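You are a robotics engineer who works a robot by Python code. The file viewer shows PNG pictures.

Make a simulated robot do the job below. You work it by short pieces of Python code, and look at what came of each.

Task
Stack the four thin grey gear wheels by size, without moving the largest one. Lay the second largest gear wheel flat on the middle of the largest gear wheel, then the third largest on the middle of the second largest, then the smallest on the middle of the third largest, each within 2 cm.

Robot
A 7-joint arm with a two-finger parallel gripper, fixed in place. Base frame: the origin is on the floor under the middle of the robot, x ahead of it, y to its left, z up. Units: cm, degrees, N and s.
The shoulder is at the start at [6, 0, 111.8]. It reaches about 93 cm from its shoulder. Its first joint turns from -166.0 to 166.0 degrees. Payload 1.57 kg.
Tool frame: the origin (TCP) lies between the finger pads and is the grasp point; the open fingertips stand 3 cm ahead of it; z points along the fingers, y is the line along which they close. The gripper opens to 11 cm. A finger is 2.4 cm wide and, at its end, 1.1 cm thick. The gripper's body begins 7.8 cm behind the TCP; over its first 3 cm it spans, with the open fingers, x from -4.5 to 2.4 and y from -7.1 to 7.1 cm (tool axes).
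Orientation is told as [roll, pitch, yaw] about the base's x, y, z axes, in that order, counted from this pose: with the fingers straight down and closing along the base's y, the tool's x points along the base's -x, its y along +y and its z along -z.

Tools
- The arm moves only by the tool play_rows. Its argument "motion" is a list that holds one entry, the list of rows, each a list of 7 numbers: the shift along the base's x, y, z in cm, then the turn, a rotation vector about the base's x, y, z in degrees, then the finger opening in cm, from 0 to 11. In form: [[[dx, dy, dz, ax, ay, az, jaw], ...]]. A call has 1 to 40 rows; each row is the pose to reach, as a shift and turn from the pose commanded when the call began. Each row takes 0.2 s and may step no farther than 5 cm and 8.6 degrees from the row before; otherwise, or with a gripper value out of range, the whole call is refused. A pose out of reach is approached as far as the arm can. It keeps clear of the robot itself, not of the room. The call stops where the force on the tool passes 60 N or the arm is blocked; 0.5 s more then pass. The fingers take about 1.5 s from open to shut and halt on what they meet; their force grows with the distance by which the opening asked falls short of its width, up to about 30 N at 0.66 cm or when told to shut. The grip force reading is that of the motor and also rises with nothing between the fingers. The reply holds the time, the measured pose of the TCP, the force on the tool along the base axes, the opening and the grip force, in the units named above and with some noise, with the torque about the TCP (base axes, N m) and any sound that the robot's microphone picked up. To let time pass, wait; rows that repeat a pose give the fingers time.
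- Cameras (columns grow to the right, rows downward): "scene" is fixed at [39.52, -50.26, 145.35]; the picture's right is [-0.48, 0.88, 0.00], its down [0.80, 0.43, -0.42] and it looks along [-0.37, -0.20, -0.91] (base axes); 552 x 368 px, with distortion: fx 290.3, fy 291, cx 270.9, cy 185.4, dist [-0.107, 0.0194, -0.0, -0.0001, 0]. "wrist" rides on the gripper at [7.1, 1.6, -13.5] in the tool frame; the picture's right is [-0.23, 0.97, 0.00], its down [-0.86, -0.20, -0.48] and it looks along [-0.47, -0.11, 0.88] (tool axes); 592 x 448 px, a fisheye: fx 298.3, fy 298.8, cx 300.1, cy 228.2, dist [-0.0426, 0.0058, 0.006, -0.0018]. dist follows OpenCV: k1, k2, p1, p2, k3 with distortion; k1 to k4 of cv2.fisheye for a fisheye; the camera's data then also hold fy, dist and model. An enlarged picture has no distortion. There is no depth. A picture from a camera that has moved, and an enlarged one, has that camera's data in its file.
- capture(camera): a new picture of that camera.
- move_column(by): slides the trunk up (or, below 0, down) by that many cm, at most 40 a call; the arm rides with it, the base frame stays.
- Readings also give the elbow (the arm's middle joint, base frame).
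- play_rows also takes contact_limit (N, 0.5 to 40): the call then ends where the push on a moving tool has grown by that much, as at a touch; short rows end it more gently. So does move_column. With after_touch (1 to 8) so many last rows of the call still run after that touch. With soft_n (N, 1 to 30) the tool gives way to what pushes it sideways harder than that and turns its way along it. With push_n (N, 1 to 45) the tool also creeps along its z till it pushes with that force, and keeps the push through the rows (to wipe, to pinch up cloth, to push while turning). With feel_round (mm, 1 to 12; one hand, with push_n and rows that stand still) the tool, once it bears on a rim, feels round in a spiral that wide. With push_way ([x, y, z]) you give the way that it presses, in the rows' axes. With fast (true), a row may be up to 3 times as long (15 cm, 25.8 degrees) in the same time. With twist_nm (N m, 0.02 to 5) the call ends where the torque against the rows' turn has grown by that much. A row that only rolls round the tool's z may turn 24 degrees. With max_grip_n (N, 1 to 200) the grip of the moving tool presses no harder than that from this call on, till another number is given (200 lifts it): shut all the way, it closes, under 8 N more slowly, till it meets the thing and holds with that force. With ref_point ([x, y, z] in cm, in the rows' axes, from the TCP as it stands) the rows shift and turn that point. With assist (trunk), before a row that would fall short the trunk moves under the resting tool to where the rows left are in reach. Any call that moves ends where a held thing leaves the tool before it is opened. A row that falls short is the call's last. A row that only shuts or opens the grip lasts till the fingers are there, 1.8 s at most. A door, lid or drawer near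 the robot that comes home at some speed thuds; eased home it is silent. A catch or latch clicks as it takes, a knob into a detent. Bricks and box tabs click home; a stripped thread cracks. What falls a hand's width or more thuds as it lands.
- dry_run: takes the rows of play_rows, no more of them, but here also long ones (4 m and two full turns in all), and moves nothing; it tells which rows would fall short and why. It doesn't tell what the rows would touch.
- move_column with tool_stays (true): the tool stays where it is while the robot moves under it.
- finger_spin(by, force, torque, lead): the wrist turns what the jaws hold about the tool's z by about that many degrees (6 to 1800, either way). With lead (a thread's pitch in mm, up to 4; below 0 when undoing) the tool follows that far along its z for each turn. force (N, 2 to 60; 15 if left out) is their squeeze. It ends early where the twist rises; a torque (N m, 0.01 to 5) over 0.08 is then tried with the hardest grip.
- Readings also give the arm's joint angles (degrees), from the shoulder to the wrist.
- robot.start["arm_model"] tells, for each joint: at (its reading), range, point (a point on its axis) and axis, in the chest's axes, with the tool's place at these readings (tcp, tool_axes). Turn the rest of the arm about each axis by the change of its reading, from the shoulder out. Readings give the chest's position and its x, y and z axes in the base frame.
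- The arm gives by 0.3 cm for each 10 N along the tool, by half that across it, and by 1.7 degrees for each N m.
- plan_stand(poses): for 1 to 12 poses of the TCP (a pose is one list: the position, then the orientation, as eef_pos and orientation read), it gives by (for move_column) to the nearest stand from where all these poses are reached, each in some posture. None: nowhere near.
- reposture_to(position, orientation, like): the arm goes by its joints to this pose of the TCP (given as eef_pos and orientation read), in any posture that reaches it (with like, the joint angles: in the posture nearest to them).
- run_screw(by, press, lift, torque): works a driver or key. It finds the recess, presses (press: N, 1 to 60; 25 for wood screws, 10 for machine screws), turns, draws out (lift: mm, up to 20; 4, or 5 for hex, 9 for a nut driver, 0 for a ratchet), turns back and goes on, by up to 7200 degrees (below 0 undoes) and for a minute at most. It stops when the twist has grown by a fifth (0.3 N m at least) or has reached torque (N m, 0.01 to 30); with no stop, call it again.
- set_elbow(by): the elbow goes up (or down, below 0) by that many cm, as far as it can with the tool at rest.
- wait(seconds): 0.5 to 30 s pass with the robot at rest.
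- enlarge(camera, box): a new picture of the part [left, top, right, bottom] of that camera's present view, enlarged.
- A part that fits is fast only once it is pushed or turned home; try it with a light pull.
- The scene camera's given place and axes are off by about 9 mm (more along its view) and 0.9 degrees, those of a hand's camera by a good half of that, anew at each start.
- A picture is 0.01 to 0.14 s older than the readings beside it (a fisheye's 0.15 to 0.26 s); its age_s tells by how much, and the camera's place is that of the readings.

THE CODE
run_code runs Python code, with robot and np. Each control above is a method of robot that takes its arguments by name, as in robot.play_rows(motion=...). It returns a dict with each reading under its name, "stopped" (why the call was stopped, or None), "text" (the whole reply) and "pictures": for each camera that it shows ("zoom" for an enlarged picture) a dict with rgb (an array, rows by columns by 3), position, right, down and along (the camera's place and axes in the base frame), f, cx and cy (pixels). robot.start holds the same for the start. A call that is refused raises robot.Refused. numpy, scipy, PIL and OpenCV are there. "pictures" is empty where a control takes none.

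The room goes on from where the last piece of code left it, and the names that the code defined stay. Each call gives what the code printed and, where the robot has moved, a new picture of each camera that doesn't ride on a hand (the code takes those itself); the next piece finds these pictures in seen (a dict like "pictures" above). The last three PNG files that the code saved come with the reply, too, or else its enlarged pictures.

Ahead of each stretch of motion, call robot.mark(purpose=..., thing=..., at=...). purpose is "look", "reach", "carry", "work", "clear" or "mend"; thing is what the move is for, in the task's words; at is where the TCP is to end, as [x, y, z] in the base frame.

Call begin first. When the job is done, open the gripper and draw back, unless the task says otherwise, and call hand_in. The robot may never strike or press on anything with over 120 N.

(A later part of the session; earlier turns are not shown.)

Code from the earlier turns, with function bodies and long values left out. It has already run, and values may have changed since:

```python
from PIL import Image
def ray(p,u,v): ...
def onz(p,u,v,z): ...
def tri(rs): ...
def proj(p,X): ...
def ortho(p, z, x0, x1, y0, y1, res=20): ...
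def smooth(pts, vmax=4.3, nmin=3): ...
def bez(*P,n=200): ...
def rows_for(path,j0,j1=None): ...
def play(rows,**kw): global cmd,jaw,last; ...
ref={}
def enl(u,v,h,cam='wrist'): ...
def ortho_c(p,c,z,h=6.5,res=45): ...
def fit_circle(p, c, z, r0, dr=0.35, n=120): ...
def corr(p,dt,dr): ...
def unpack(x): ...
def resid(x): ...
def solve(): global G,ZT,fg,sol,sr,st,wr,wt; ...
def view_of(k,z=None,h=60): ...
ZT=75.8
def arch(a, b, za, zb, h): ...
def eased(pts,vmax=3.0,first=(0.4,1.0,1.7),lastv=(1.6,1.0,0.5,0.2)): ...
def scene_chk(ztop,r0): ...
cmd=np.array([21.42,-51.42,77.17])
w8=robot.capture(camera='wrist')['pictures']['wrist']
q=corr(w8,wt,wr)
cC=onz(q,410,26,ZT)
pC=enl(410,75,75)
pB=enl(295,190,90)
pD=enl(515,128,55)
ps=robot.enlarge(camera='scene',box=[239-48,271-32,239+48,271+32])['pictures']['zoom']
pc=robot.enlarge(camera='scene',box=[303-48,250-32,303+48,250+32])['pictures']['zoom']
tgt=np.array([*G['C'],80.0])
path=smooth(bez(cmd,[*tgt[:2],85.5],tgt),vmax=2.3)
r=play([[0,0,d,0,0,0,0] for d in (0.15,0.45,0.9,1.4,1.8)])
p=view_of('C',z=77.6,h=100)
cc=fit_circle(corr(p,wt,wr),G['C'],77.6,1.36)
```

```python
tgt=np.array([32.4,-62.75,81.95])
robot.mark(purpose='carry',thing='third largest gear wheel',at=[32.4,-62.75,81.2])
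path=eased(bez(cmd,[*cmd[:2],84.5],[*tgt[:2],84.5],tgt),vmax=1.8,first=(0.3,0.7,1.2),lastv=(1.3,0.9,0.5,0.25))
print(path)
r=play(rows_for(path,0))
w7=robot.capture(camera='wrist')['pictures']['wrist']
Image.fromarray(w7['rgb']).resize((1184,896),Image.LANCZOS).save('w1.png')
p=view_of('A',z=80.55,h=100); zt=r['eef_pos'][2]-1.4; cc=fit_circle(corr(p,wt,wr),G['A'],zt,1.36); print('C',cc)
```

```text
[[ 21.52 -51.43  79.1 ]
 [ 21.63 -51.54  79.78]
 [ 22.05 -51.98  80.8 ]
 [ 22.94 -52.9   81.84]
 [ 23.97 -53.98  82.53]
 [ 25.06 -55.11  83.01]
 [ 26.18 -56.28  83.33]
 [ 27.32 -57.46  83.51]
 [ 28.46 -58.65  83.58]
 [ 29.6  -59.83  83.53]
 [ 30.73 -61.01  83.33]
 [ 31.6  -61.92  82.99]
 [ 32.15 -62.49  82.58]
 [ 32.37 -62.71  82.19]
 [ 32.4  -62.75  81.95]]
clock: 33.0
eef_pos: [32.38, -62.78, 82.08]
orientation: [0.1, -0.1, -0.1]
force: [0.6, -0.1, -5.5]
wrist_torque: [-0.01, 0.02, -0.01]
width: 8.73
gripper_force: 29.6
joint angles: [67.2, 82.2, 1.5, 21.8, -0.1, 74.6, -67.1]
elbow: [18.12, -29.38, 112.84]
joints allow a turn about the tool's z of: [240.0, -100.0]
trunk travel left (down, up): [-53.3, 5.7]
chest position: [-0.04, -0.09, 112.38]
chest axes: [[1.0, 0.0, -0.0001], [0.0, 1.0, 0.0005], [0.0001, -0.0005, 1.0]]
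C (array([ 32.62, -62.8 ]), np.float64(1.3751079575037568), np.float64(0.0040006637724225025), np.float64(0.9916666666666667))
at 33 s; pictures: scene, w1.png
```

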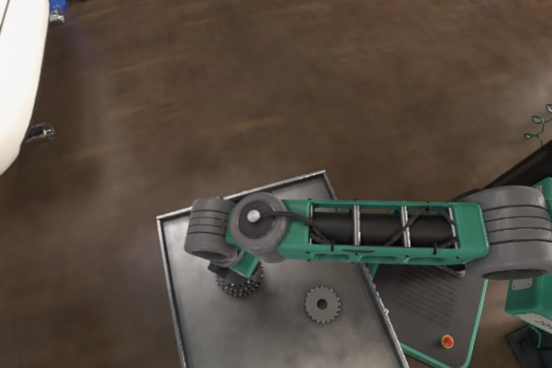

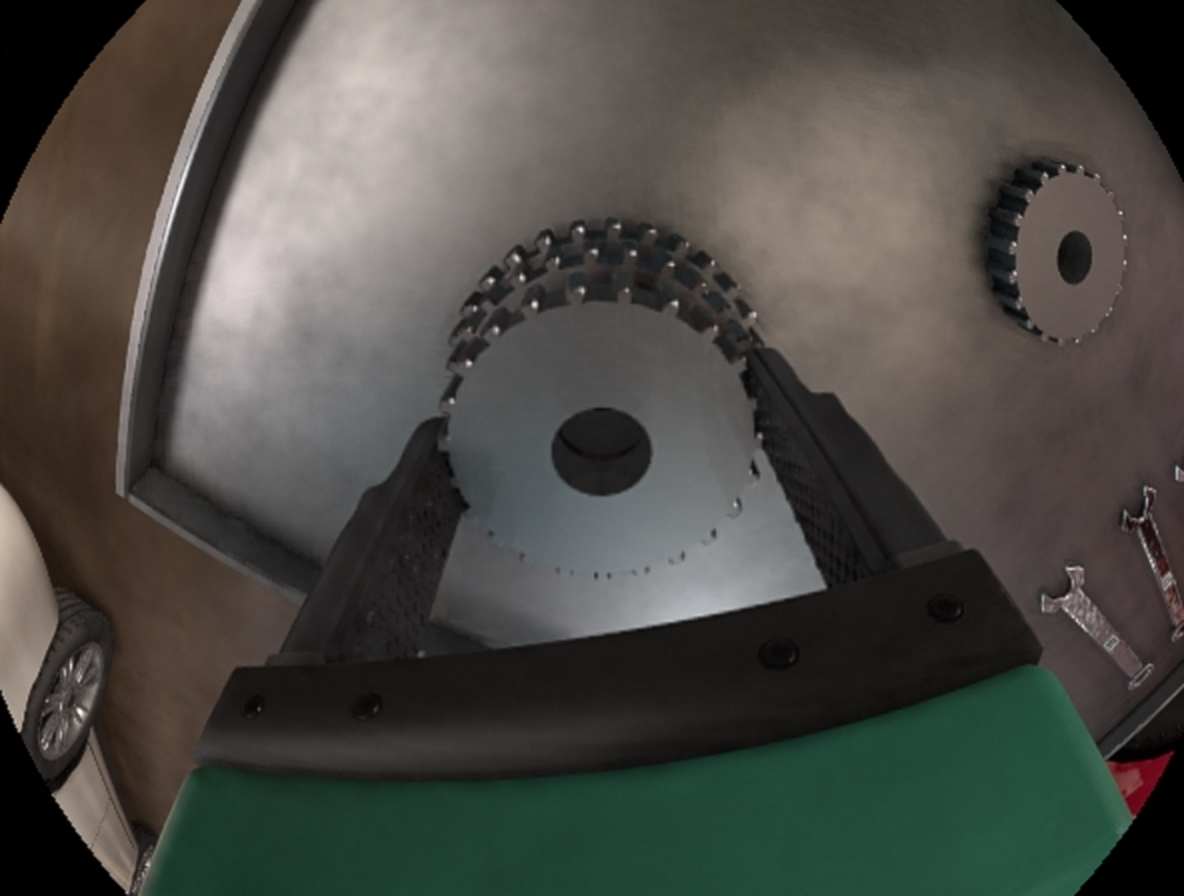

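```python
r=play([[0.1,0,-d,0,0,0,0] for d in (0.3,0.5,0.65,0.78,0.9,1.02,1.14,1.26)],contact_limit=3.5)
```

```text
clock: 35.3
eef_pos: [32.52, -62.85, 81.04]
orientation: [0.0, -0.1, -0.1]
force: [-0.4, 0.3, -4.0]
wrist_torque: [-0.07, 0.01, 0.0]
width: 8.73
gripper_force: 29.9
joint angles: [67.1, 84.6, 0.3, 20.7, -0.1, 74.5, -66.9]
elbow: [18.23, -29.08, 111.61]
joints allow a turn about the tool's z of: [240.0, -100.0]
trunk travel left (down, up): [-53.3, 5.7]
chest position: [-0.04, -0.08, 112.38]
chest axes: [[1.0, 0.0, -0.0001], [0.0, 1.0, 0.0003], [0.0001, -0.0003, 1.0]]
stopped in row 8: the force on the tool changed by as much as was asked; the commanded pose now lies on the row's line, as far along as the tool got
at 35 s; pictures: scene
```

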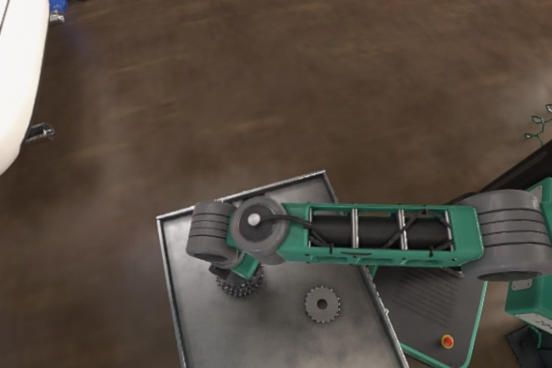

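```python
robot.mark(purpose='clear',thing='third largest gear wheel',at=[32.52,-62.85,84.2])
r=play([[0,0,0,0,0,0,10.2]])
assert r['width']>9.9
G['D']=np.array([30.78,-42.1])
tgt=np.array([*G['D'],77.15])
path=eased(arch(cmd,tgt,84.0,80.2,88.5),vmax=3.2)
print(path)
robot.mark(purpose='reach',thing='smallest gear wheel',at=[float(v) for v in tgt])
r=play(rows_for(path,10.2))
p=view_of('D',h=100); cc=fit_circle(corr(p,wt,wr),G['D'],ZT,1.19); print('D',cc, cc[0]-r['eef_pos'][:2])
Image.fromarray(p['rgb']).save('o1.png')
p=scene_chk(79.75,1.37)
```

```text
clock: 36.1
eef_pos: [32.53, -62.89, 81.06]
orientation: [0.0, -0.1, -0.1]
force: [-0.1, -0.2, 0.3]
mean force: [-0.26, 0.56, -1.33]
wrist_torque: [0.03, -0.02, 0.0]
width: 10.19
gripper_force: 0.1
joint angles: [67.1, 85.2, -0.2, 20.3, -0.1, 74.8, -67.0]
elbow: [18.15, -29.02, 111.63]
joints allow a turn about the tool's z of: [240.0, -100.0]
trunk travel left (down, up): [-53.3, 5.7]
chest position: [-0.05, -0.06, 112.39]
chest axes: [[1.0, 0.0, 0.0], [0.0, 1.0, 0.0001], [0.0, -0.0001, 1.0]]
[[ 32.52 -62.85  81.44]
 [ 32.52 -62.85  82.44]
 [ 32.52 -62.84  84.14]
 [ 32.34 -60.69  86.13]
 [ 32.09 -57.7   86.83]
 [ 31.83 -54.63  87.01]
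 [ 31.57 -51.57  86.8 ]
 [ 31.32 -48.55  86.21]
 [ 31.08 -45.68  85.11]
 [ 30.88 -43.25  83.26]
 [ 30.78 -42.11  80.45]
 [ 30.78 -42.1   78.85]
 [ 30.78 -42.1   77.85]
 [ 30.78 -42.1   77.35]
 [ 30.78 -42.1   77.15]]
clock: 39.6
eef_pos: [30.84, -42.02, 77.13]
orientation: [0.0, -0.1, -0.1]
force: [0.4, 0.3, -1.3]
wrist_torque: [0.0, -0.01, -0.02]
width: 10.19
gripper_force: 0.0
joint angles: [59.5, 30.8, 38.2, 74.6, 0.0, 36.6, -59.4]
elbow: [17.93, -20.54, 129.2]
joints allow a turn about the tool's z of: [230.0, -110.0]
trunk travel left (down, up): [-53.3, 5.7]
chest position: [0.02, 0.0, 113.36]
chest axes: [[1.0, 0.0, 0.0], [0.0, 1.0, 0.0001], [0.0, -0.0001, 1.0]]
D (array([ 30.68, -42.34]), np.float64(1.183557150986209), np.float64(0.0036685181573510948), np.float64(1.0)) [-0.16 -0.32]
largest at start [ 32.88 -62.92] top gear now (array([ 32.68, -63.17]), np.float64(1.3788256740341445), np.float64(0.004650203841401541), np.float64(0.95)) offset [-0.2  -0.25]
at 40 s; pictures: scene, o1.png, chk.png
```

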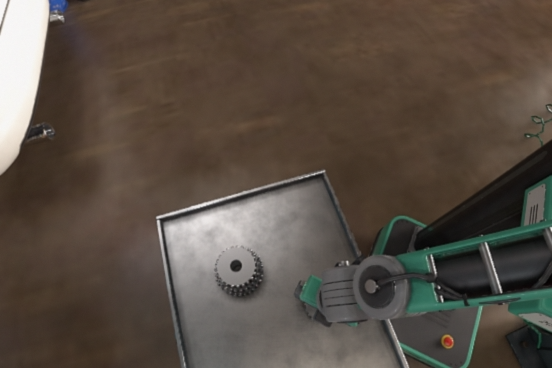

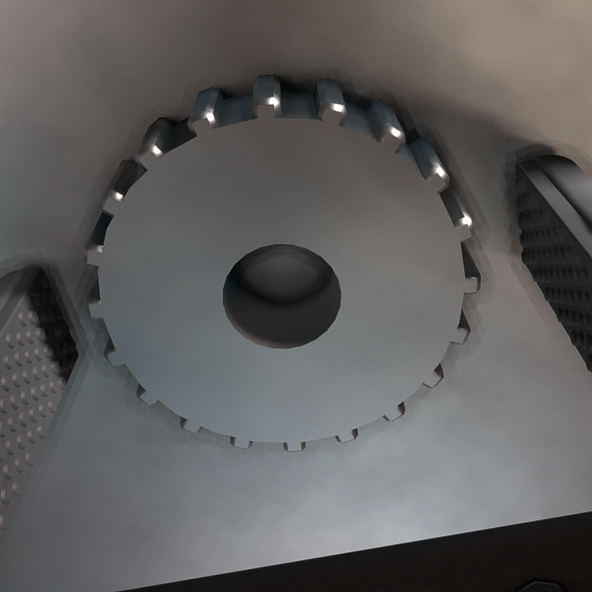

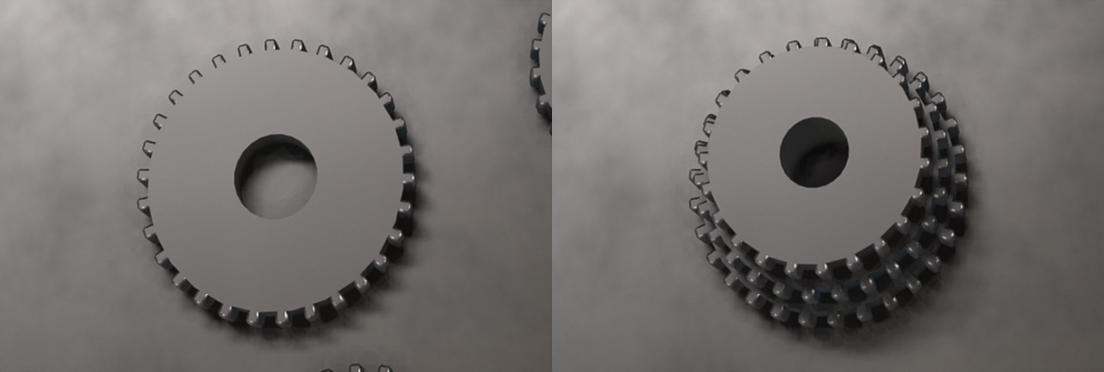

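```python
r=play([[-0.1,-0.27,-0.03,0,0,0,9.6],[-0.1,-0.27,-0.03,0,0,0,0.0]]); rgD=r
robot.mark(purpose='carry',thing='smallest gear wheel',at=[32.7,-62.85,83.05])
r=play([[0,0,d,0,0,0,0] for d in (0.15,0.5,1.1,1.8,2.3)])
zt=ZT+r['eef_pos'][2]-rgD['eef_pos'][2]
p=view_of('D',z=zt,h=100); cc=fit_circle(corr(p,wt,wr),G['D'],zt,1.19); print('D',cc, cc[0]-r['eef_pos'][:2])
Image.fromarray(p['rgb']).save('o1.png')
```

```text
clock: 41.4
eef_pos: [30.66, -42.25, 77.15]
orientation: [0.1, -0.1, -0.1]
force: [-1.1, -0.6, 0.9]
wrist_torque: [-0.01, 0.02, -0.02]
width: 7.59
gripper_force: 29.6
joint angles: [59.7, 31.1, 38.1, 74.3, -0.1, 36.7, -59.6]
elbow: [18.23, -20.66, 128.87]
joints allow a turn about the tool's z of: [230.0, -110.0]
trunk travel left (down, up): [-54.1, 4.9]
chest position: [0.02, 0.01, 113.36]
chest axes: [[1.0, 0.0, 0.0], [0.0, 1.0, 0.0], [0.0, 0.0, 1.0]]
clock: 42.9
eef_pos: [30.73, -42.31, 79.44]
orientation: [0.1, 0.0, -0.1]
force: [-0.8, 0.0, -5.0]
wrist_torque: [-0.03, 0.0, -0.01]
width: 7.59
gripper_force: 29.9
joint angles: [59.8, 27.9, 37.5, 76.2, -0.1, 38.6, -59.7]
elbow: [17.43, -19.85, 130.36]
joints allow a turn about the tool's z of: [230.0, -110.0]
trunk travel left (down, up): [-54.1, 4.9]
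chest position: [0.03, -0.02, 113.36]
chest axes: [[1.0, 0.0, -0.0001], [0.0, 1.0, 0.0003], [0.0001, -0.0003, 1.0]]
D (array([ 30.75, -42.29]), np.float64(1.1900535427314374), np.float64(0.004064003023675011), np.float64(0.9916666666666667)) [0.02 0.02]
at 43 s; pictures: scene, o1.png
```

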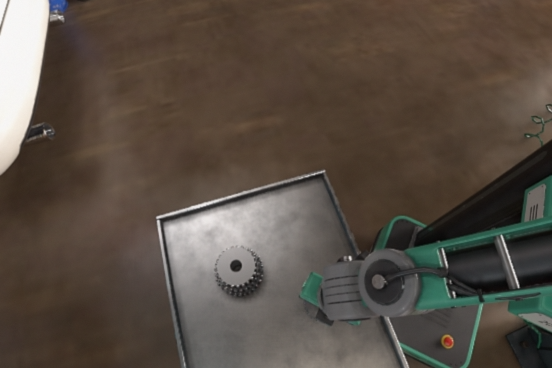

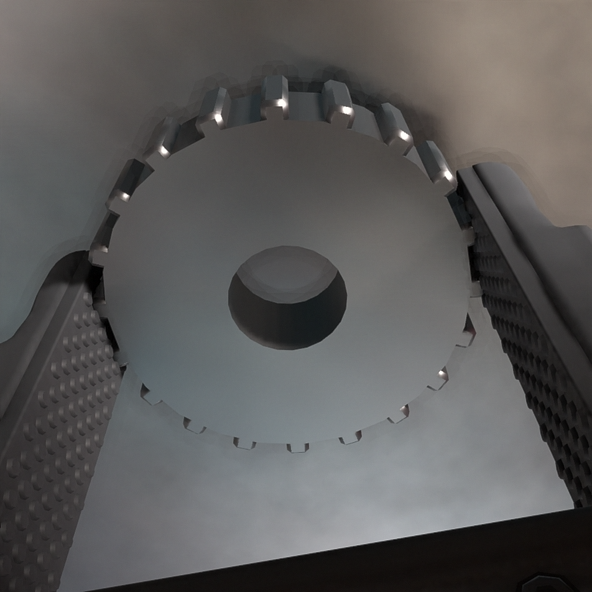

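```python
tgt=np.array([32.68,-62.85,83.8])
path=eased(bez(cmd,[cmd[0],cmd[1]-1,87],[*tgt[:2],87.0],tgt),vmax=2.3,first=(0.4,0.9,1.6),lastv=(1.6,1.0,0.5,0.25))
print(path)
r=play(rows_for(path,0))
w7=robot.capture(camera='wrist')['pictures']['wrist']
Image.fromarray(w7['rgb']).resize((1184,896),Image.LANCZOS).save('w1.png')
if not r['stopped'] and abs(r['width']-7.59)<0.15 and r['force'][2]<-2:
    r=play([[0,0,-d,0,0,0,0] for d in (0.3,0.5,0.65,0.78,0.9,1.02,1.14,1.26)],contact_limit=3.5)
```

```text
[[ 30.68 -42.44  79.81]
 [ 30.7  -42.72  80.67]
 [ 30.77 -43.6   81.99]
 [ 30.93 -45.3   83.36]
 [ 31.12 -47.27  84.33]
 [ 31.32 -49.35  85.  ]
 [ 31.53 -51.49  85.45]
 [ 31.75 -53.65  85.72]
 [ 31.97 -55.84  85.82]
 [ 32.19 -58.02  85.75]
 [ 32.41 -60.18  85.45]
 [ 32.56 -61.7   84.99]
 [ 32.65 -62.54  84.46]
 [ 32.68 -62.81  84.05]
 [ 32.68 -62.85  83.8 ]]
clock: 46.3
eef_pos: [32.59, -62.77, 83.7]
orientation: [0.1, 0.0, -0.1]
force: [0.1, 0.4, -6.0]
wrist_torque: [-0.01, 0.02, 0.0]
width: 7.59
gripper_force: 29.3
joint angles: [67.0, 81.6, 1.8, 21.2, -0.1, 75.6, -66.8]
elbow: [18.43, -29.04, 113.75]
joints allow a turn about the tool's z of: [240.0, -100.0]
trunk travel left (down, up): [-54.1, 4.9]
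chest position: [0.04, -0.04, 113.36]
chest axes: [[1.0, 0.0, -0.0002], [0.0, 1.0, 0.0005], [0.0002, -0.0005, 1.0]]
clock: 48.1
eef_pos: [32.68, -62.9, 83.13]
orientation: [0.1, -0.1, -0.1]
force: [-0.7, -0.7, -5.2]
wrist_torque: [-0.02, 0.0, -0.02]
width: 7.59
gripper_force: 29.6
joint angles: [67.0, 84.0, 0.2, 20.0, -0.1, 75.9, -66.8]
elbow: [18.35, -29.12, 112.85]
joints allow a turn about the tool's z of: [240.0, -100.0]
trunk travel left (down, up): [-54.1, 4.9]
chest position: [0.03, -0.03, 113.35]
chest axes: [[1.0, 0.0, -0.0001], [0.0, 1.0, 0.0004], [0.0001, -0.0004, 1.0]]
stopped in row 6: the force on the tool changed by as much as was asked; the commanded pose now lies on the row's line, as far along as the tool got
at 48 s; pictures: scene, w1.png
```

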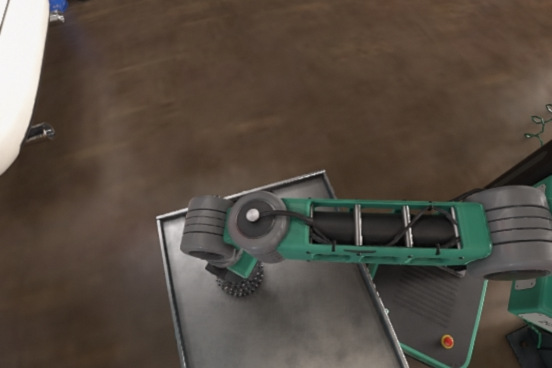

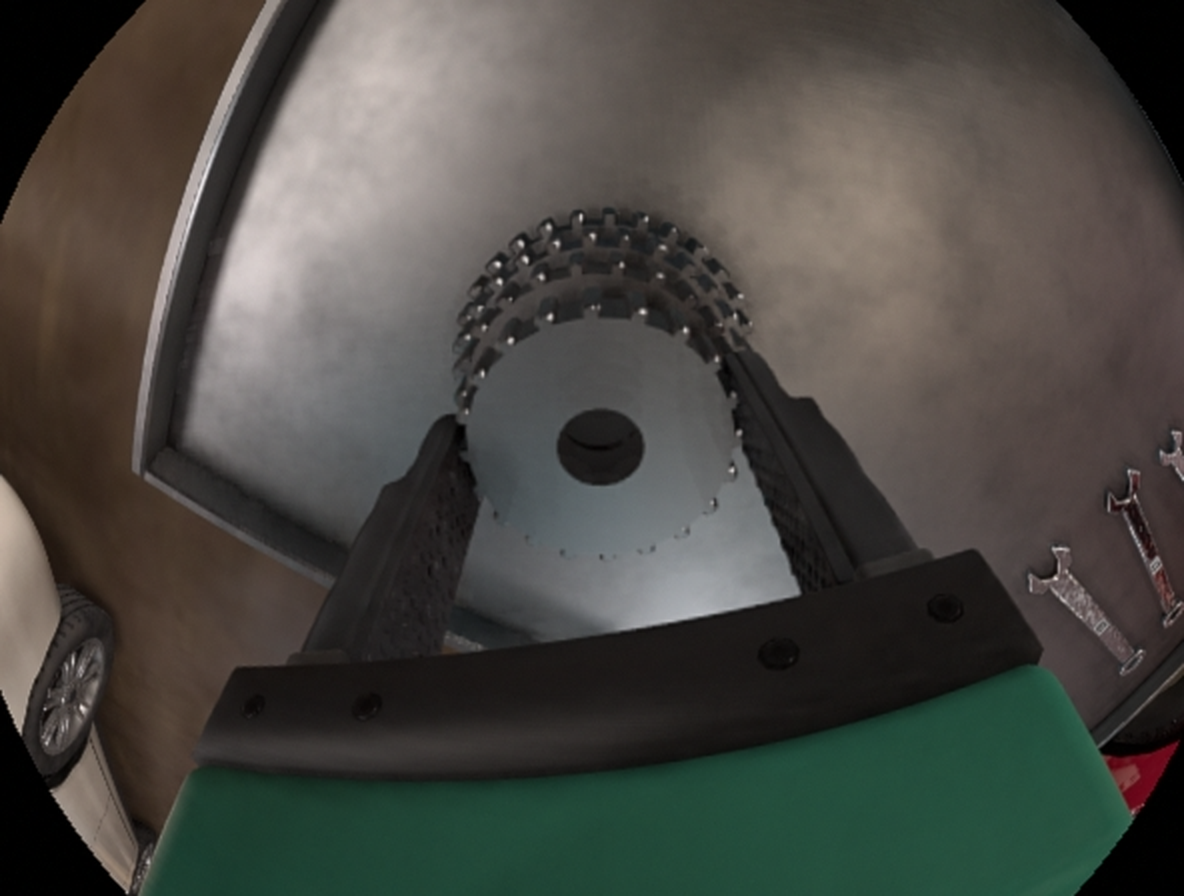

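```python
tgt=np.array([21.0,-54.0,97.0])
robot.mark(purpose='clear',thing='smallest gear wheel',at=[float(v) for v in tgt])
r=play([[0,0,0,0,0,0,11.0]])
assert r['width']>10
pts=np.vstack([cmd,bez([*cmd[:2],86.5],[*cmd[:2],94],tgt)])
r=play(rows_for(eased(pts,vmax=3.4,first=(0.5,1.3,2.2),lastv=(2.2,1.3,0.5)),11))
p=scene_chk(81.7,1.19)
pw=view_of('A',z=79,h=55); print('wrist: top gear',fit_circle(corr(pw,wt,wr),G['A'],81.7,1.19))
Image.fromarray(pw['rgb']).save('o1.png')
```

```text
clock: 49.0
eef_pos: [32.64, -62.86, 83.17]
orientation: [0.1, -0.1, -0.1]
force: [0.5, -1.0, -0.1]
mean force: [0.37, -0.05, -1.1]
wrist_torque: [0.02, 0.02, 0.0]
width: 10.99
gripper_force: 0.2
joint angles: [67.0, 83.6, 0.5, 20.2, -0.2, 75.7, -66.8]
elbow: [18.36, -28.74, 113.24]
joints allow a turn about the tool's z of: [240.0, -100.0]
trunk travel left (down, up): [-54.1, 4.9]
chest position: [0.02, 0.0, 113.36]
chest axes: [[1.0, 0.0, 0.0], [0.0, 1.0, 0.0001], [0.0, -0.0001, 1.0]]
clock: 51.7
eef_pos: [21.11, -53.79, 96.95]
orientation: [0.0, -0.1, 0.0]
force: [-0.6, -0.3, 0.7]
wrist_torque: [0.0, -0.01, 0.01]
width: 10.99
gripper_force: 0.0
joint angles: [74.4, 25.8, 24.6, 66.4, -0.1, 63.4, -74.2]
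elbow: [11.67, -20.39, 134.79]
joints allow a turn about the tool's z of: [240.0, -90.0]
trunk travel left (down, up): [-54.1, 4.9]
chest position: [0.02, 0.0, 113.36]
chest axes: [[1.0, 0.0, 0.0], [0.0, 1.0, 0.0001], [0.0, -0.0001, 1.0]]
largest at start [ 32.88 -62.92] top gear now (array([ 32.72, -63.21]), np.float64(1.1960720758780534), np.float64(0.00532673658183082), np.float64(0.95)) offset [-0.16 -0.29]
wrist: top gear (array([ 32.67, -62.81]), np.float64(1.2198614904341554), np.float64(0.03769738097738448), np.float64(1.0))
at 52 s; pictures: scene, chk.png, o1.png
```

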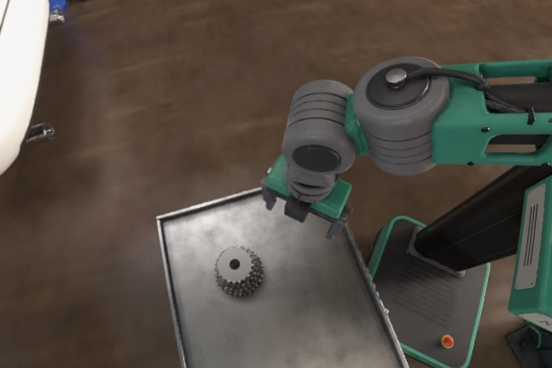

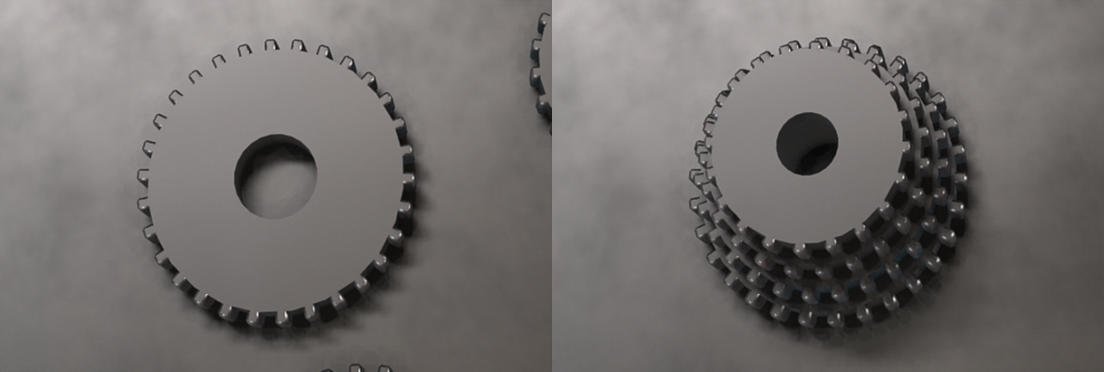

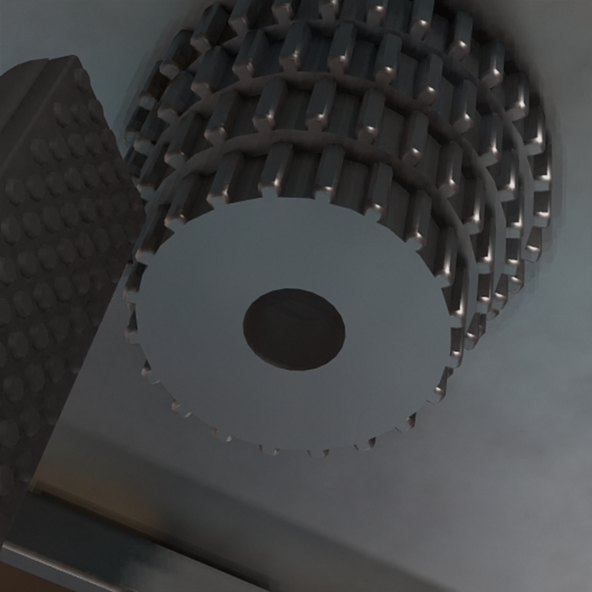

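Request:
hand_in()

```text
Handed in.
```

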